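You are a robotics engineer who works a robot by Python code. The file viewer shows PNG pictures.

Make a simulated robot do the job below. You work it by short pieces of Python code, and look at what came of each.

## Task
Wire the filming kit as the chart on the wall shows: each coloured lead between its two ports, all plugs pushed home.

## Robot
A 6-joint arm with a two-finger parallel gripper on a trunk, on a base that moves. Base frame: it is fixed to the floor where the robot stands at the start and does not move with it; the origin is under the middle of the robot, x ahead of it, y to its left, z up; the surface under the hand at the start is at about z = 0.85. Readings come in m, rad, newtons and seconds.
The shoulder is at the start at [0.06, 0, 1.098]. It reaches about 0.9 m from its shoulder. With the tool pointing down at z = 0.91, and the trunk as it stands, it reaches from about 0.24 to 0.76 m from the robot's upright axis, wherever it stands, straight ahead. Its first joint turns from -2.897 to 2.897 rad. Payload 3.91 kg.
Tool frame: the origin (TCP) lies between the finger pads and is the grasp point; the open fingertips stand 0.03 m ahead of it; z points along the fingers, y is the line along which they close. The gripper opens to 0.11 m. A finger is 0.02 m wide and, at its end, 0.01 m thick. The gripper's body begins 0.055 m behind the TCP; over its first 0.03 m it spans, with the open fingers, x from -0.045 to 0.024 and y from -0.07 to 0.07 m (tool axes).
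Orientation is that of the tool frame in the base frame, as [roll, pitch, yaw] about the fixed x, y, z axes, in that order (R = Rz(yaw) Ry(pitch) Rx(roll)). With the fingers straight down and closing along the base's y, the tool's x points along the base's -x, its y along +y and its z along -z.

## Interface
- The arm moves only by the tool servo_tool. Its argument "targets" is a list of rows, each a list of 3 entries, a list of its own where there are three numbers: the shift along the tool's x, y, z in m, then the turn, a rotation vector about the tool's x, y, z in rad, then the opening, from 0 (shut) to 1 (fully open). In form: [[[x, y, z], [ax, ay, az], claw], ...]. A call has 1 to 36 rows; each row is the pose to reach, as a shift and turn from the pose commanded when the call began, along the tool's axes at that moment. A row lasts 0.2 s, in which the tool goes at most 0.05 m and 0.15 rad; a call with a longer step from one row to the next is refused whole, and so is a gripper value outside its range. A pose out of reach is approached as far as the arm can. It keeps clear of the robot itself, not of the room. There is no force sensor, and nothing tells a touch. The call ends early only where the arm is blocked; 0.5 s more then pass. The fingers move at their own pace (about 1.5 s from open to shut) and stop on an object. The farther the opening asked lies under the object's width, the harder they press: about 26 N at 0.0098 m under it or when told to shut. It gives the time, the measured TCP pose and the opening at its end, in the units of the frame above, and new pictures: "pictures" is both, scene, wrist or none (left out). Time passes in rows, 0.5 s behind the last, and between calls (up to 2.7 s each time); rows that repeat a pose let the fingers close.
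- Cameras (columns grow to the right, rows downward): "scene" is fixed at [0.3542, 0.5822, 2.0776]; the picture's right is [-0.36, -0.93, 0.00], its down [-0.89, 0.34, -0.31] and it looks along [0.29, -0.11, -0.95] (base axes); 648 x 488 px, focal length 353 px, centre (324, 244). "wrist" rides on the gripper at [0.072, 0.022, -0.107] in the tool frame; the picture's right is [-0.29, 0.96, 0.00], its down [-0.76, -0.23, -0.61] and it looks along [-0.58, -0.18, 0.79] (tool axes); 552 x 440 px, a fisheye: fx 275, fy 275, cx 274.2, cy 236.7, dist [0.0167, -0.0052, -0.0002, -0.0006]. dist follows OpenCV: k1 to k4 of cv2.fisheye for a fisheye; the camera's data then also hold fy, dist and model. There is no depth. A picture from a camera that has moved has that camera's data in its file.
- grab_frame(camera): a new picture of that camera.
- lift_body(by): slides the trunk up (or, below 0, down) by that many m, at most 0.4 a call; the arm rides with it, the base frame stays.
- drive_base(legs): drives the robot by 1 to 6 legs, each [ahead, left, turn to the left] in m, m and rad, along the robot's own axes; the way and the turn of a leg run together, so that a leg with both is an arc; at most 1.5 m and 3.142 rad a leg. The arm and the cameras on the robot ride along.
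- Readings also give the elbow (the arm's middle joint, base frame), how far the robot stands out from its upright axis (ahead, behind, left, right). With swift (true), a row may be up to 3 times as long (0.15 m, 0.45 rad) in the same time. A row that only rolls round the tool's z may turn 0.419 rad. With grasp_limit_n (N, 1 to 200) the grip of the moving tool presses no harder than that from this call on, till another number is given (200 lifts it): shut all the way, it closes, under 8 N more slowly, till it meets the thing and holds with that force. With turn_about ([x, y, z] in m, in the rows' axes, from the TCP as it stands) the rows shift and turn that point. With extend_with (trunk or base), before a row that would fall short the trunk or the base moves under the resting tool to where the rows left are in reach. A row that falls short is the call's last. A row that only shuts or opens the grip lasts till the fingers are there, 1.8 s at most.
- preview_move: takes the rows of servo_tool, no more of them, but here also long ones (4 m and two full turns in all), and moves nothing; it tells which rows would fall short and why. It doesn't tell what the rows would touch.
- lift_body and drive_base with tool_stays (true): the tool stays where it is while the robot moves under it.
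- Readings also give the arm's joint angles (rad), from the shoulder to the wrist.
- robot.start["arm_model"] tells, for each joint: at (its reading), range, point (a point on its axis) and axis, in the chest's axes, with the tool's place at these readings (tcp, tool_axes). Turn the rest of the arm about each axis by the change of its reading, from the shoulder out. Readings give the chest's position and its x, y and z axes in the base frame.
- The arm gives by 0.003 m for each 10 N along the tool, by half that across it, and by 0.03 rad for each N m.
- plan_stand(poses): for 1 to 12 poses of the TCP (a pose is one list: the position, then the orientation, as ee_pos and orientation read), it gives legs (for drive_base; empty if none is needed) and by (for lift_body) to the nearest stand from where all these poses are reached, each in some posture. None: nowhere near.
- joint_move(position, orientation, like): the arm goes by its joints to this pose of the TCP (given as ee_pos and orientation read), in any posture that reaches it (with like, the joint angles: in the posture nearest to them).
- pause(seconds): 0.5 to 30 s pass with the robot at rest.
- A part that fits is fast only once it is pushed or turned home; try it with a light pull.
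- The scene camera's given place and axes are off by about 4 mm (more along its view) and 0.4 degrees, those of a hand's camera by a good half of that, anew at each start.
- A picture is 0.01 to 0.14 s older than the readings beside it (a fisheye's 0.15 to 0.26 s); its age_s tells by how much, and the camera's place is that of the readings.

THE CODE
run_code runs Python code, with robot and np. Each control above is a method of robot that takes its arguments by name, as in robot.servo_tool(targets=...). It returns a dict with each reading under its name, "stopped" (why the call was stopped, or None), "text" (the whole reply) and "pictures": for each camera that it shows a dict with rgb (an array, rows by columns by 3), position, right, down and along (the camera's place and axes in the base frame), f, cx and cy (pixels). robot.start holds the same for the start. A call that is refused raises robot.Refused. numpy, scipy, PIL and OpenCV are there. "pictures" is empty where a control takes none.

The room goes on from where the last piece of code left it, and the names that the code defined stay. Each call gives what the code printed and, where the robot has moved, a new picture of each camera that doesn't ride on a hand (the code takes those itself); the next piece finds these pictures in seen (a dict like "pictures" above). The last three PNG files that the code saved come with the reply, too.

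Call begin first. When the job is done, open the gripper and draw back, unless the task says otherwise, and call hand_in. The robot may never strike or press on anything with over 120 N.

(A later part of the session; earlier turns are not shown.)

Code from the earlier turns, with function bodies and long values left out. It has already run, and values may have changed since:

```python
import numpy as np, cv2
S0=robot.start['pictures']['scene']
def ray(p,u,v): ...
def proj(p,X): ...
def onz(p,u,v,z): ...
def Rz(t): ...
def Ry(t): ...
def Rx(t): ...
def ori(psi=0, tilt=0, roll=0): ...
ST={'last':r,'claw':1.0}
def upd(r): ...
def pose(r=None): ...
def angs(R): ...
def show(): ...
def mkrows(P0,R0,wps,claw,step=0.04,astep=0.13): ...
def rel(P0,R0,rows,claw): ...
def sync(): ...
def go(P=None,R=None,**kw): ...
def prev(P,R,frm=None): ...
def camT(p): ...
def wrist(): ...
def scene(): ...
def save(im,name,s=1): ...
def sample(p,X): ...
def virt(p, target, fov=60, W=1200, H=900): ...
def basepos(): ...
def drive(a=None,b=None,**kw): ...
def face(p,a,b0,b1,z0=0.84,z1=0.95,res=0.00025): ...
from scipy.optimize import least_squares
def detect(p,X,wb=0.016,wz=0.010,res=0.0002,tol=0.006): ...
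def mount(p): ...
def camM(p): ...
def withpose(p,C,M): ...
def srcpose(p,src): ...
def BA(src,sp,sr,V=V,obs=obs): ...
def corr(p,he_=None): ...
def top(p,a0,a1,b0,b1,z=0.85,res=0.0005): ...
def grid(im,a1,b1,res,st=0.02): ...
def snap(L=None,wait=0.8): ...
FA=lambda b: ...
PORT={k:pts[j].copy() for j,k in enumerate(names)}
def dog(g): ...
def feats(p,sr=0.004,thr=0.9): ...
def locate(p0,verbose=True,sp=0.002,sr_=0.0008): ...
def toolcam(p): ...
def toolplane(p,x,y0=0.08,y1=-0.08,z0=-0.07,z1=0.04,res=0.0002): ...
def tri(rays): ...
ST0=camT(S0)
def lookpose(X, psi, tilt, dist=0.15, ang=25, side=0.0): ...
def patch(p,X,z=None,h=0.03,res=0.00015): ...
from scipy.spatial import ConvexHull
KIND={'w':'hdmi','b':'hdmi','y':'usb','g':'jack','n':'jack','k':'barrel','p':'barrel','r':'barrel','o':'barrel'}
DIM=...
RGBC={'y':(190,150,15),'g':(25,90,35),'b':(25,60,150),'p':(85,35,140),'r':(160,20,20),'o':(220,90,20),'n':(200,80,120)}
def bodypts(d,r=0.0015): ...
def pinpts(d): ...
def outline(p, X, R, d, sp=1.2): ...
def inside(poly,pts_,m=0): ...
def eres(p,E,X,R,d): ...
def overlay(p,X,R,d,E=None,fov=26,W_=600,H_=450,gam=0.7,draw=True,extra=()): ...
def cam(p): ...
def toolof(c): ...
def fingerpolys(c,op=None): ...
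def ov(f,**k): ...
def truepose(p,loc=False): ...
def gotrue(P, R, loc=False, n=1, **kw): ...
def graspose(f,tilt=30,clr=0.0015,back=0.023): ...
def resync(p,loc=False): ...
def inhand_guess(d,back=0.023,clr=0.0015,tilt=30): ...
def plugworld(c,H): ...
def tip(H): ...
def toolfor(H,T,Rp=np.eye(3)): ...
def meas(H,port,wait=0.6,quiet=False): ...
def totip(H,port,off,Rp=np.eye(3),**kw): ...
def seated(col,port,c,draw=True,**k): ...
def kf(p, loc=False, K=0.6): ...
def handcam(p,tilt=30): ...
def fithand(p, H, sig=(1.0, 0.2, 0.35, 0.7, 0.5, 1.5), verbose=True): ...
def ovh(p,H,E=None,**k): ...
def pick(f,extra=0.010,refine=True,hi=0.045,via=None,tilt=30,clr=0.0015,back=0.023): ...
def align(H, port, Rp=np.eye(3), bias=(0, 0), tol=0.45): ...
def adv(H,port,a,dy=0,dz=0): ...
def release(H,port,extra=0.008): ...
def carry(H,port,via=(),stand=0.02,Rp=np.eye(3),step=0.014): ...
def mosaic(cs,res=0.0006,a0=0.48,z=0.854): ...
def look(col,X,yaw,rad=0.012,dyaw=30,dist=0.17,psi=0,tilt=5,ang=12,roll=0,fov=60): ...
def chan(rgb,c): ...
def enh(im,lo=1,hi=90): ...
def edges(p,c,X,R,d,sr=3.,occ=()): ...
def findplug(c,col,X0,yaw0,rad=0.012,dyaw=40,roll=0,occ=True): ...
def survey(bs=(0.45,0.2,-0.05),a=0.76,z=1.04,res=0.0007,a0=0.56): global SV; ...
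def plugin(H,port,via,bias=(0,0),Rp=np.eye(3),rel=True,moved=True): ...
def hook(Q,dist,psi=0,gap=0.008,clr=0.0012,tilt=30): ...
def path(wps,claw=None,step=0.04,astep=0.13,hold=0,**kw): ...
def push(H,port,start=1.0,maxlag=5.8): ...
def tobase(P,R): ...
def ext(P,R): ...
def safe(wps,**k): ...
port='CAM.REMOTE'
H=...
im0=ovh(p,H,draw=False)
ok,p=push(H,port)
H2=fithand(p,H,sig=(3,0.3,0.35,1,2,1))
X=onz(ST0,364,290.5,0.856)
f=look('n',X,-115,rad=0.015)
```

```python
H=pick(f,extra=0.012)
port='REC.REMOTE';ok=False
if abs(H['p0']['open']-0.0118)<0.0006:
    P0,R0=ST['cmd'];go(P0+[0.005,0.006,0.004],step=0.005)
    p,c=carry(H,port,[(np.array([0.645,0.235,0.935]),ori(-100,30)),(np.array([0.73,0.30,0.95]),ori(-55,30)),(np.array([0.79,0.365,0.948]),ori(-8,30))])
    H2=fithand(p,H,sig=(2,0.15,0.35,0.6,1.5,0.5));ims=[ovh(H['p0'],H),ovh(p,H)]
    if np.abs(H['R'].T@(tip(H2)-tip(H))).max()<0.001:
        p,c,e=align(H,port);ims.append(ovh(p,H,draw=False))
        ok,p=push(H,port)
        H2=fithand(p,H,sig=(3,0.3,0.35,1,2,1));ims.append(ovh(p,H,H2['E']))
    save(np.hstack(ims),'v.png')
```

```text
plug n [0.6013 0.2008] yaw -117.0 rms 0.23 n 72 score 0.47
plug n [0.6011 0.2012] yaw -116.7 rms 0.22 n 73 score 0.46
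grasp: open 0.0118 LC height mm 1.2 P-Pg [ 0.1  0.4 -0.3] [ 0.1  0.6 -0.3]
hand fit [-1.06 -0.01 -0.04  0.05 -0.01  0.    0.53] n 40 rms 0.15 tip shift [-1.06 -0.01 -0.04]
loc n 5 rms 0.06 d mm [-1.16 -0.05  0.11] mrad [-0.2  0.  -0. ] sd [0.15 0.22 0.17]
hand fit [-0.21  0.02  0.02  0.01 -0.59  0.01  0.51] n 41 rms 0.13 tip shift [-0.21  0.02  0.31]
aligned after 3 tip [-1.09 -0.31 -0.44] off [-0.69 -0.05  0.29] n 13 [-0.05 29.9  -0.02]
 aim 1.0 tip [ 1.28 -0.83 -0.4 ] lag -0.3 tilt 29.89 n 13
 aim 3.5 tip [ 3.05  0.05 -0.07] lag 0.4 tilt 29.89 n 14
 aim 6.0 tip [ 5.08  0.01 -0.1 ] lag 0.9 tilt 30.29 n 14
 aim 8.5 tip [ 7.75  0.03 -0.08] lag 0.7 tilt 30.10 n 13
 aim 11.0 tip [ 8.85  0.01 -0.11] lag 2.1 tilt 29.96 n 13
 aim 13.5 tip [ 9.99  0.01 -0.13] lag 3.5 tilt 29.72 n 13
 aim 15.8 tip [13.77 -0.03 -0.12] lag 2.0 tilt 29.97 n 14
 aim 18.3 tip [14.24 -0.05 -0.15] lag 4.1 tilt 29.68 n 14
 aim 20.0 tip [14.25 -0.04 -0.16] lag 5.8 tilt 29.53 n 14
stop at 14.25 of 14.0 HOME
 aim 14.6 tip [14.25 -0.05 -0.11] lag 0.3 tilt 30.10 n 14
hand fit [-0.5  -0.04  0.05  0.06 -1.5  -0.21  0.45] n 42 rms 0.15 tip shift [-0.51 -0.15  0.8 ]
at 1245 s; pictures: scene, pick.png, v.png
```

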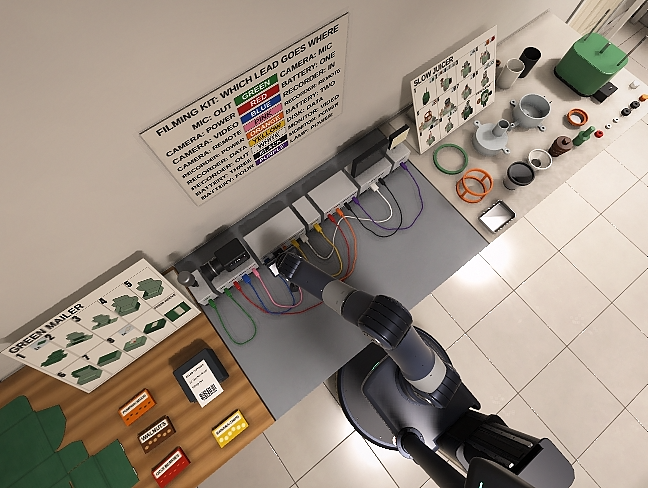

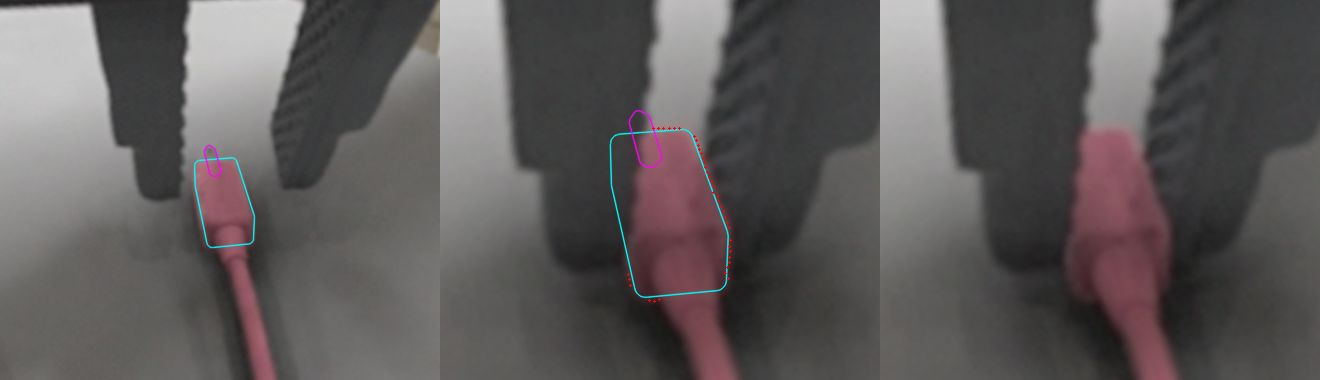

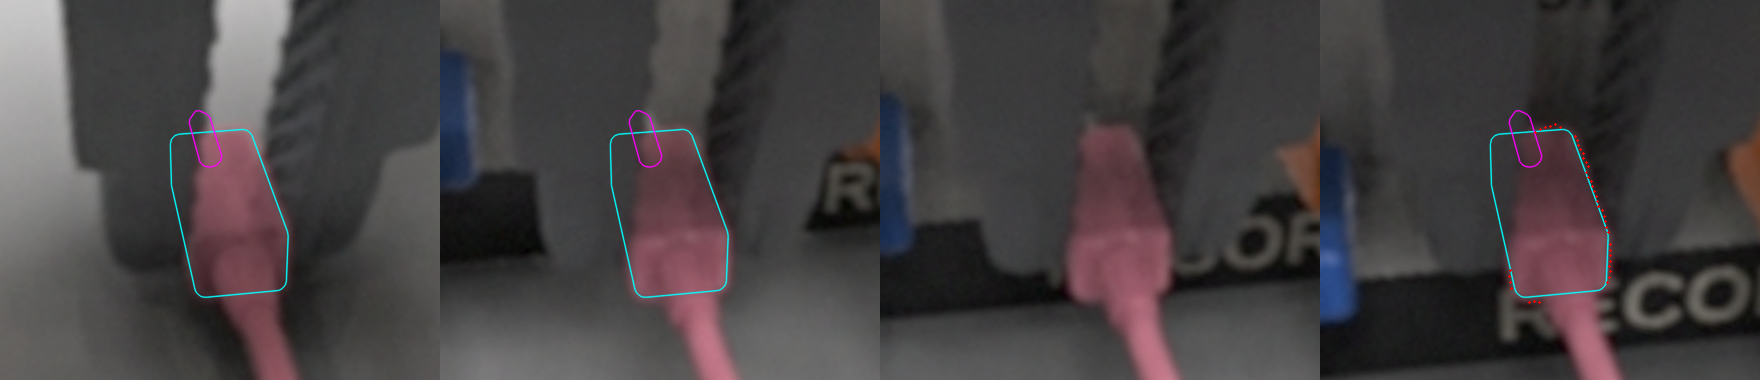

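```python
release(H,port)
WIRE={'MIC.OUT':'g','CAM.MIC':'g','CAM.POWER':'r','CAM.VIDEO':'b','CAM.REMOTE':'n','REC.IN':'b','REC.REMOTE':'n','REC.POWER':'o','REC.DATA':'y','REC.OUT':'w','DISK.DATA':'y','BAT.ONE':'r','BAT.TWO':'o','BAT.THREE':'k','BAT.FOUR':'p','MON.VIDEO':'w','MON.POWER':'k','LAMP.POWER':'p'}
go([0.82,0.4,0.99],ori(0,15),claw=1.0)
CK=[]
for b in(0.59,0.50,0.41,0.33,0.25,0.17,0.07,-0.09,-0.2):
    if safe([(np.array([0.845,b,0.965]),ori(0,8))],step=0.025):
        p=snap();c=locate(p,verbose=False);CK.append(c if c['nf']>=4 else cam(p))
ims=[]
for k,col in WIRE.items():
    d=DIM[KIND[col]];X=PORT[k]-[d['L']/2,0,0]
    c=min(CK,key=lambda c:abs(c['position'][1]-0.017-X[1]));x=np.zeros(2)
    for sr in(2.5,1.5):
        E=edges(c,col,X+[x[0]*1e-3,0,0],np.eye(3),d,sr,fingerpolys(c))
        x=least_squares(lambda x:np.concatenate([eres(c,E,X+[x[0]*1e-3,0,0],np.eye(3),d)+x[1]*E['w'],x*0.3]),x,loss='soft_l1',f_scale=0.2).x
    print(k,col,'offset mm %.2f'%x[0],'n',len(E['w']),'feat',c.get('nf'))
    im=overlay(c,X,np.eye(3),d,fov=20,W_=300,H_=400,draw=False)
    q=virt(c,X+[0.005,0,0],20,300,400);uv=proj(q,X+bodypts(d))
    for u,v in uv[ConvexHull(uv).vertices][::2]: cv2.circle(im,(int(round(u)),int(round(v))),1,(0,255,255),-1)
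    cv2.putText(im,k,(5,390),0,0.6,(0,255,255),1);ims.append(im)
save(np.vstack([np.hstack(ims[i:i+6]) for i in(0,6,12)]),'v.png')
```

```text
aim 12.9 tip [14.25 -0.08 -0.08] lag -1.4 tilt 30.47 n 14
 aim 18.8 tip [14.25 -0.05 -0.15] lag 4.5 tilt 29.72 n 14
 aim 14.5 tip [14.27 -0.07 -0.09] lag 0.2 tilt 30.20 n 14
held the pull final 14.27
would fall short: row 2, 3 (row 2: joint 3 at its end (1 is at the shoulder); short by 0.005 m and 0.0 rad; no clear posture reaches the last pose from here; it does with the base 0.071 m ahead and -0.071 to the left; it does with the tool turned by [0.157, -0.506, 0.0] rad about the base axes; with extend_with the robot looks for a place from which the rows are in reach)
MIC.OUT g offset mm -0.31 n 65 feat 7
CAM.MIC g offset mm -0.33 n 64 feat 7
CAM.POWER r offset mm -0.35 n 65 feat 9
CAM.VIDEO b offset mm -0.53 n 81 feat 9
CAM.REMOTE n offset mm -0.39 n 64 feat 9
REC.IN b offset mm -0.53 n 81 feat 7
REC.REMOTE n offset mm -0.39 n 65 feat 10
REC.POWER o offset mm -0.41 n 64 feat 10
REC.DATA y offset mm -0.39 n 72 feat 10
REC.OUT w offset mm -0.71 n 65 feat 8
DISK.DATA y offset mm -0.36 n 75 feat 8
BAT.ONE r offset mm -0.84 n 63 feat 8
BAT.TWO o offset mm -0.61 n 66 feat 10
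BAT.THREE k offset mm 0.13 n 50 feat 10
BAT.FOUR p offset mm -0.42 n 62 feat 10
MON.VIDEO w offset mm -0.35 n 67 feat 5
MON.POWER k offset mm 0.08 n 63 feat 5
LAMP.POWER p offset mm -0.02 n 42 feat 5
at 1270 s; pictures: scene, v.png
```

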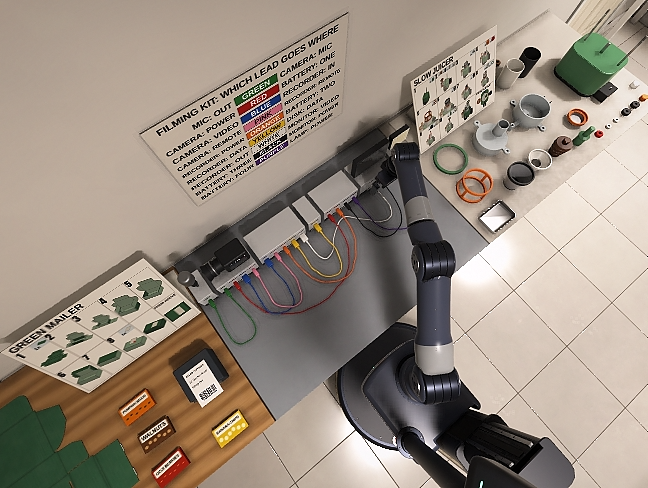

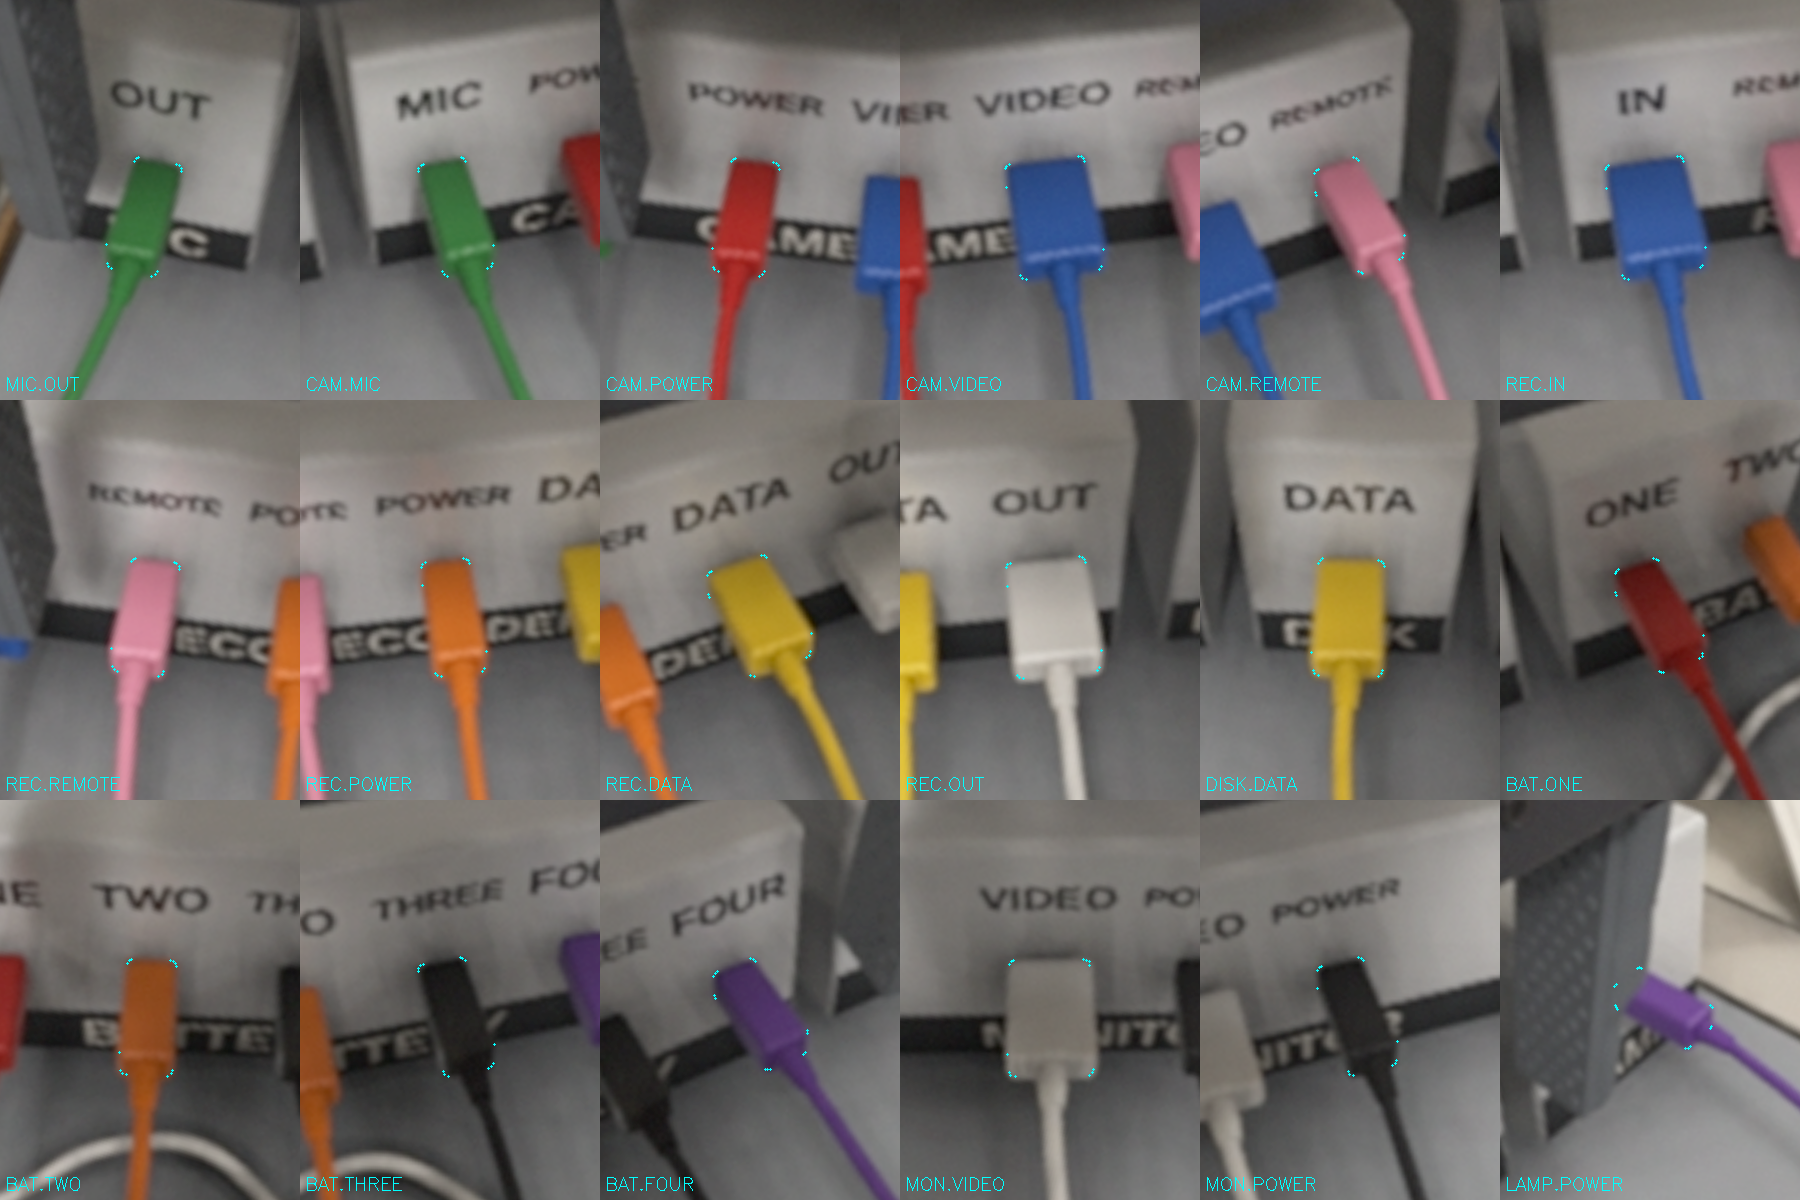

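```python
ims=[]
for k,P,t in(('LAMP.POWER',[0.82,-0.2,0.96],25),('BAT.ONE',[0.845,0.125,0.965],8),('REC.OUT',[0.845,0.245,0.965],8)):
    if not safe([(np.array(P),ori(0,t))],step=0.025): continue
    p=snap();c=locate(p);col=WIRE[k];d=DIM[KIND[col]];X=PORT[k]-[d['L']/2,0,0];x=np.zeros(2)
    for sr in(2.5,1.5):
        E=edges(c,col,X+[x[0]*1e-3,0,0],np.eye(3),d,sr,fingerpolys(c))
        x=least_squares(lambda x:np.concatenate([eres(c,E,X+[x[0]*1e-3,0,0],np.eye(3),d)+x[1]*E['w'],x*0.3]),x,loss='soft_l1',f_scale=0.2).x
    print(k,'offset mm %.2f'%x[0]);ims.append(overlay(c,X,np.eye(3),d,fov=22,W_=400,H_=450,draw=False))
save(np.hstack(ims),'v.png')
safe([(np.array([0.78,0.22,1.05]),ori(0,8)),(np.array([0.62,0.1,1.15]),ori(0,0))],claw=1.0)
drive(0.02,0.05);show()
s=scene()
save(np.hstack([S0['rgb'],s['rgb']]),'s.png',1.5)
```

```text
loc n 6 rms 0.05 d mm [-0.26 -0.11 -0.54] mrad [-0.1  0.2  0. ] sd [0.2  0.2  0.19]
LAMP.POWER offset mm 0.19
loc n 9 rms 0.04 d mm [-0.7   0.09  0.27] mrad [-0.   0.   0.5] sd [0.15 0.18 0.14]
BAT.ONE offset mm -0.66
loc n 8 rms 0.08 d mm [-0.15 -0.21  0.21] mrad [-0.3 -0.1 -0.3] sd [0.18 0.18 0.18]
REC.OUT offset mm -0.68
base (array([0.0244, 0.0542]), 0.0020000000000000018) None
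P [ 0.4395 -0.0838  1.1492] psi,tilt,roll [0.26 0.23 0.09] open 0.1098 q [0.374, 0.199, 0.0, 1.3, 0.002, 1.639, -0.374] t 1283.7 stopped None
at 1284 s; pictures: scene, v.png, s.png
```

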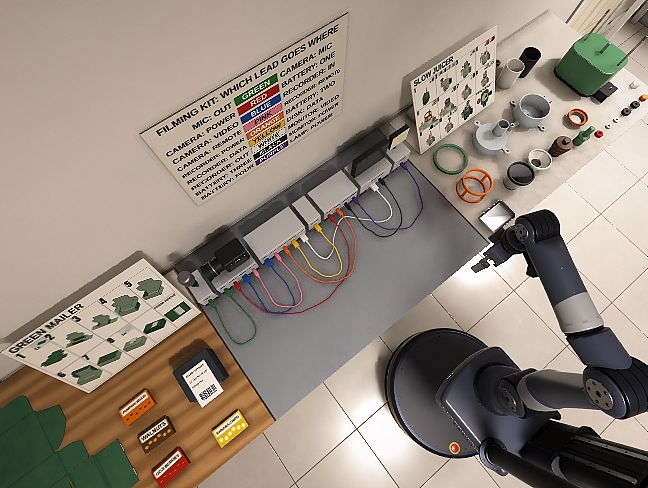

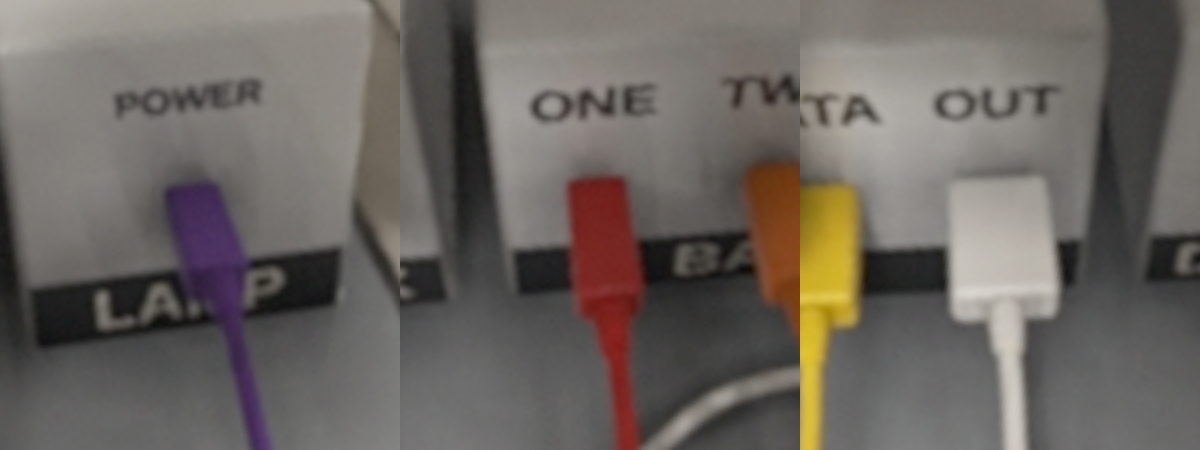

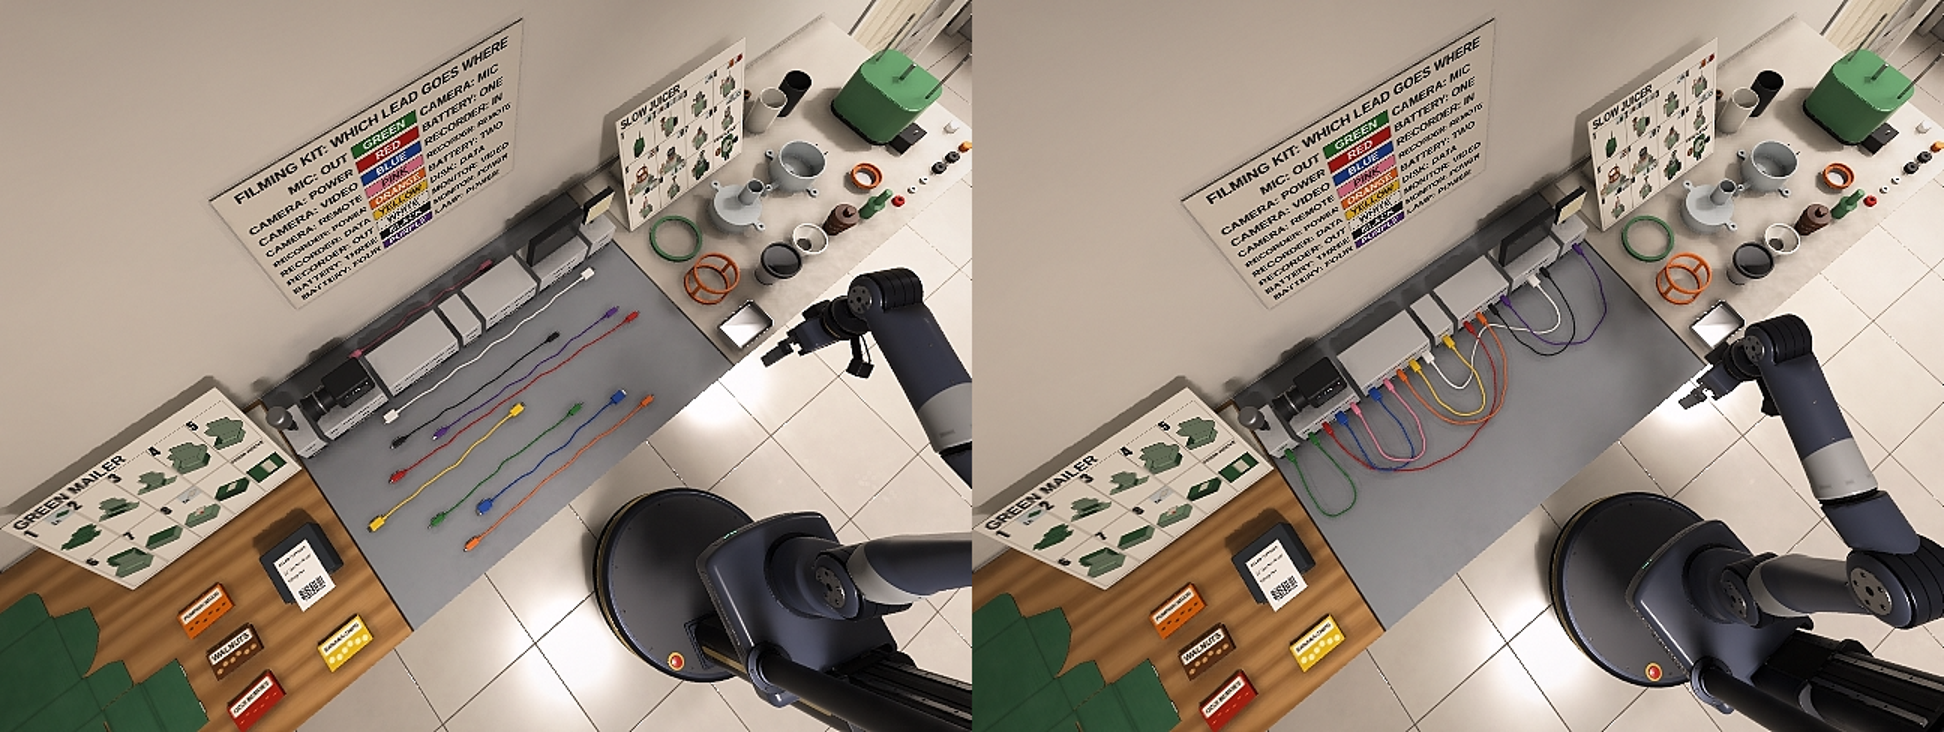

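Request:
hand_in()

```text
Handed in.
```

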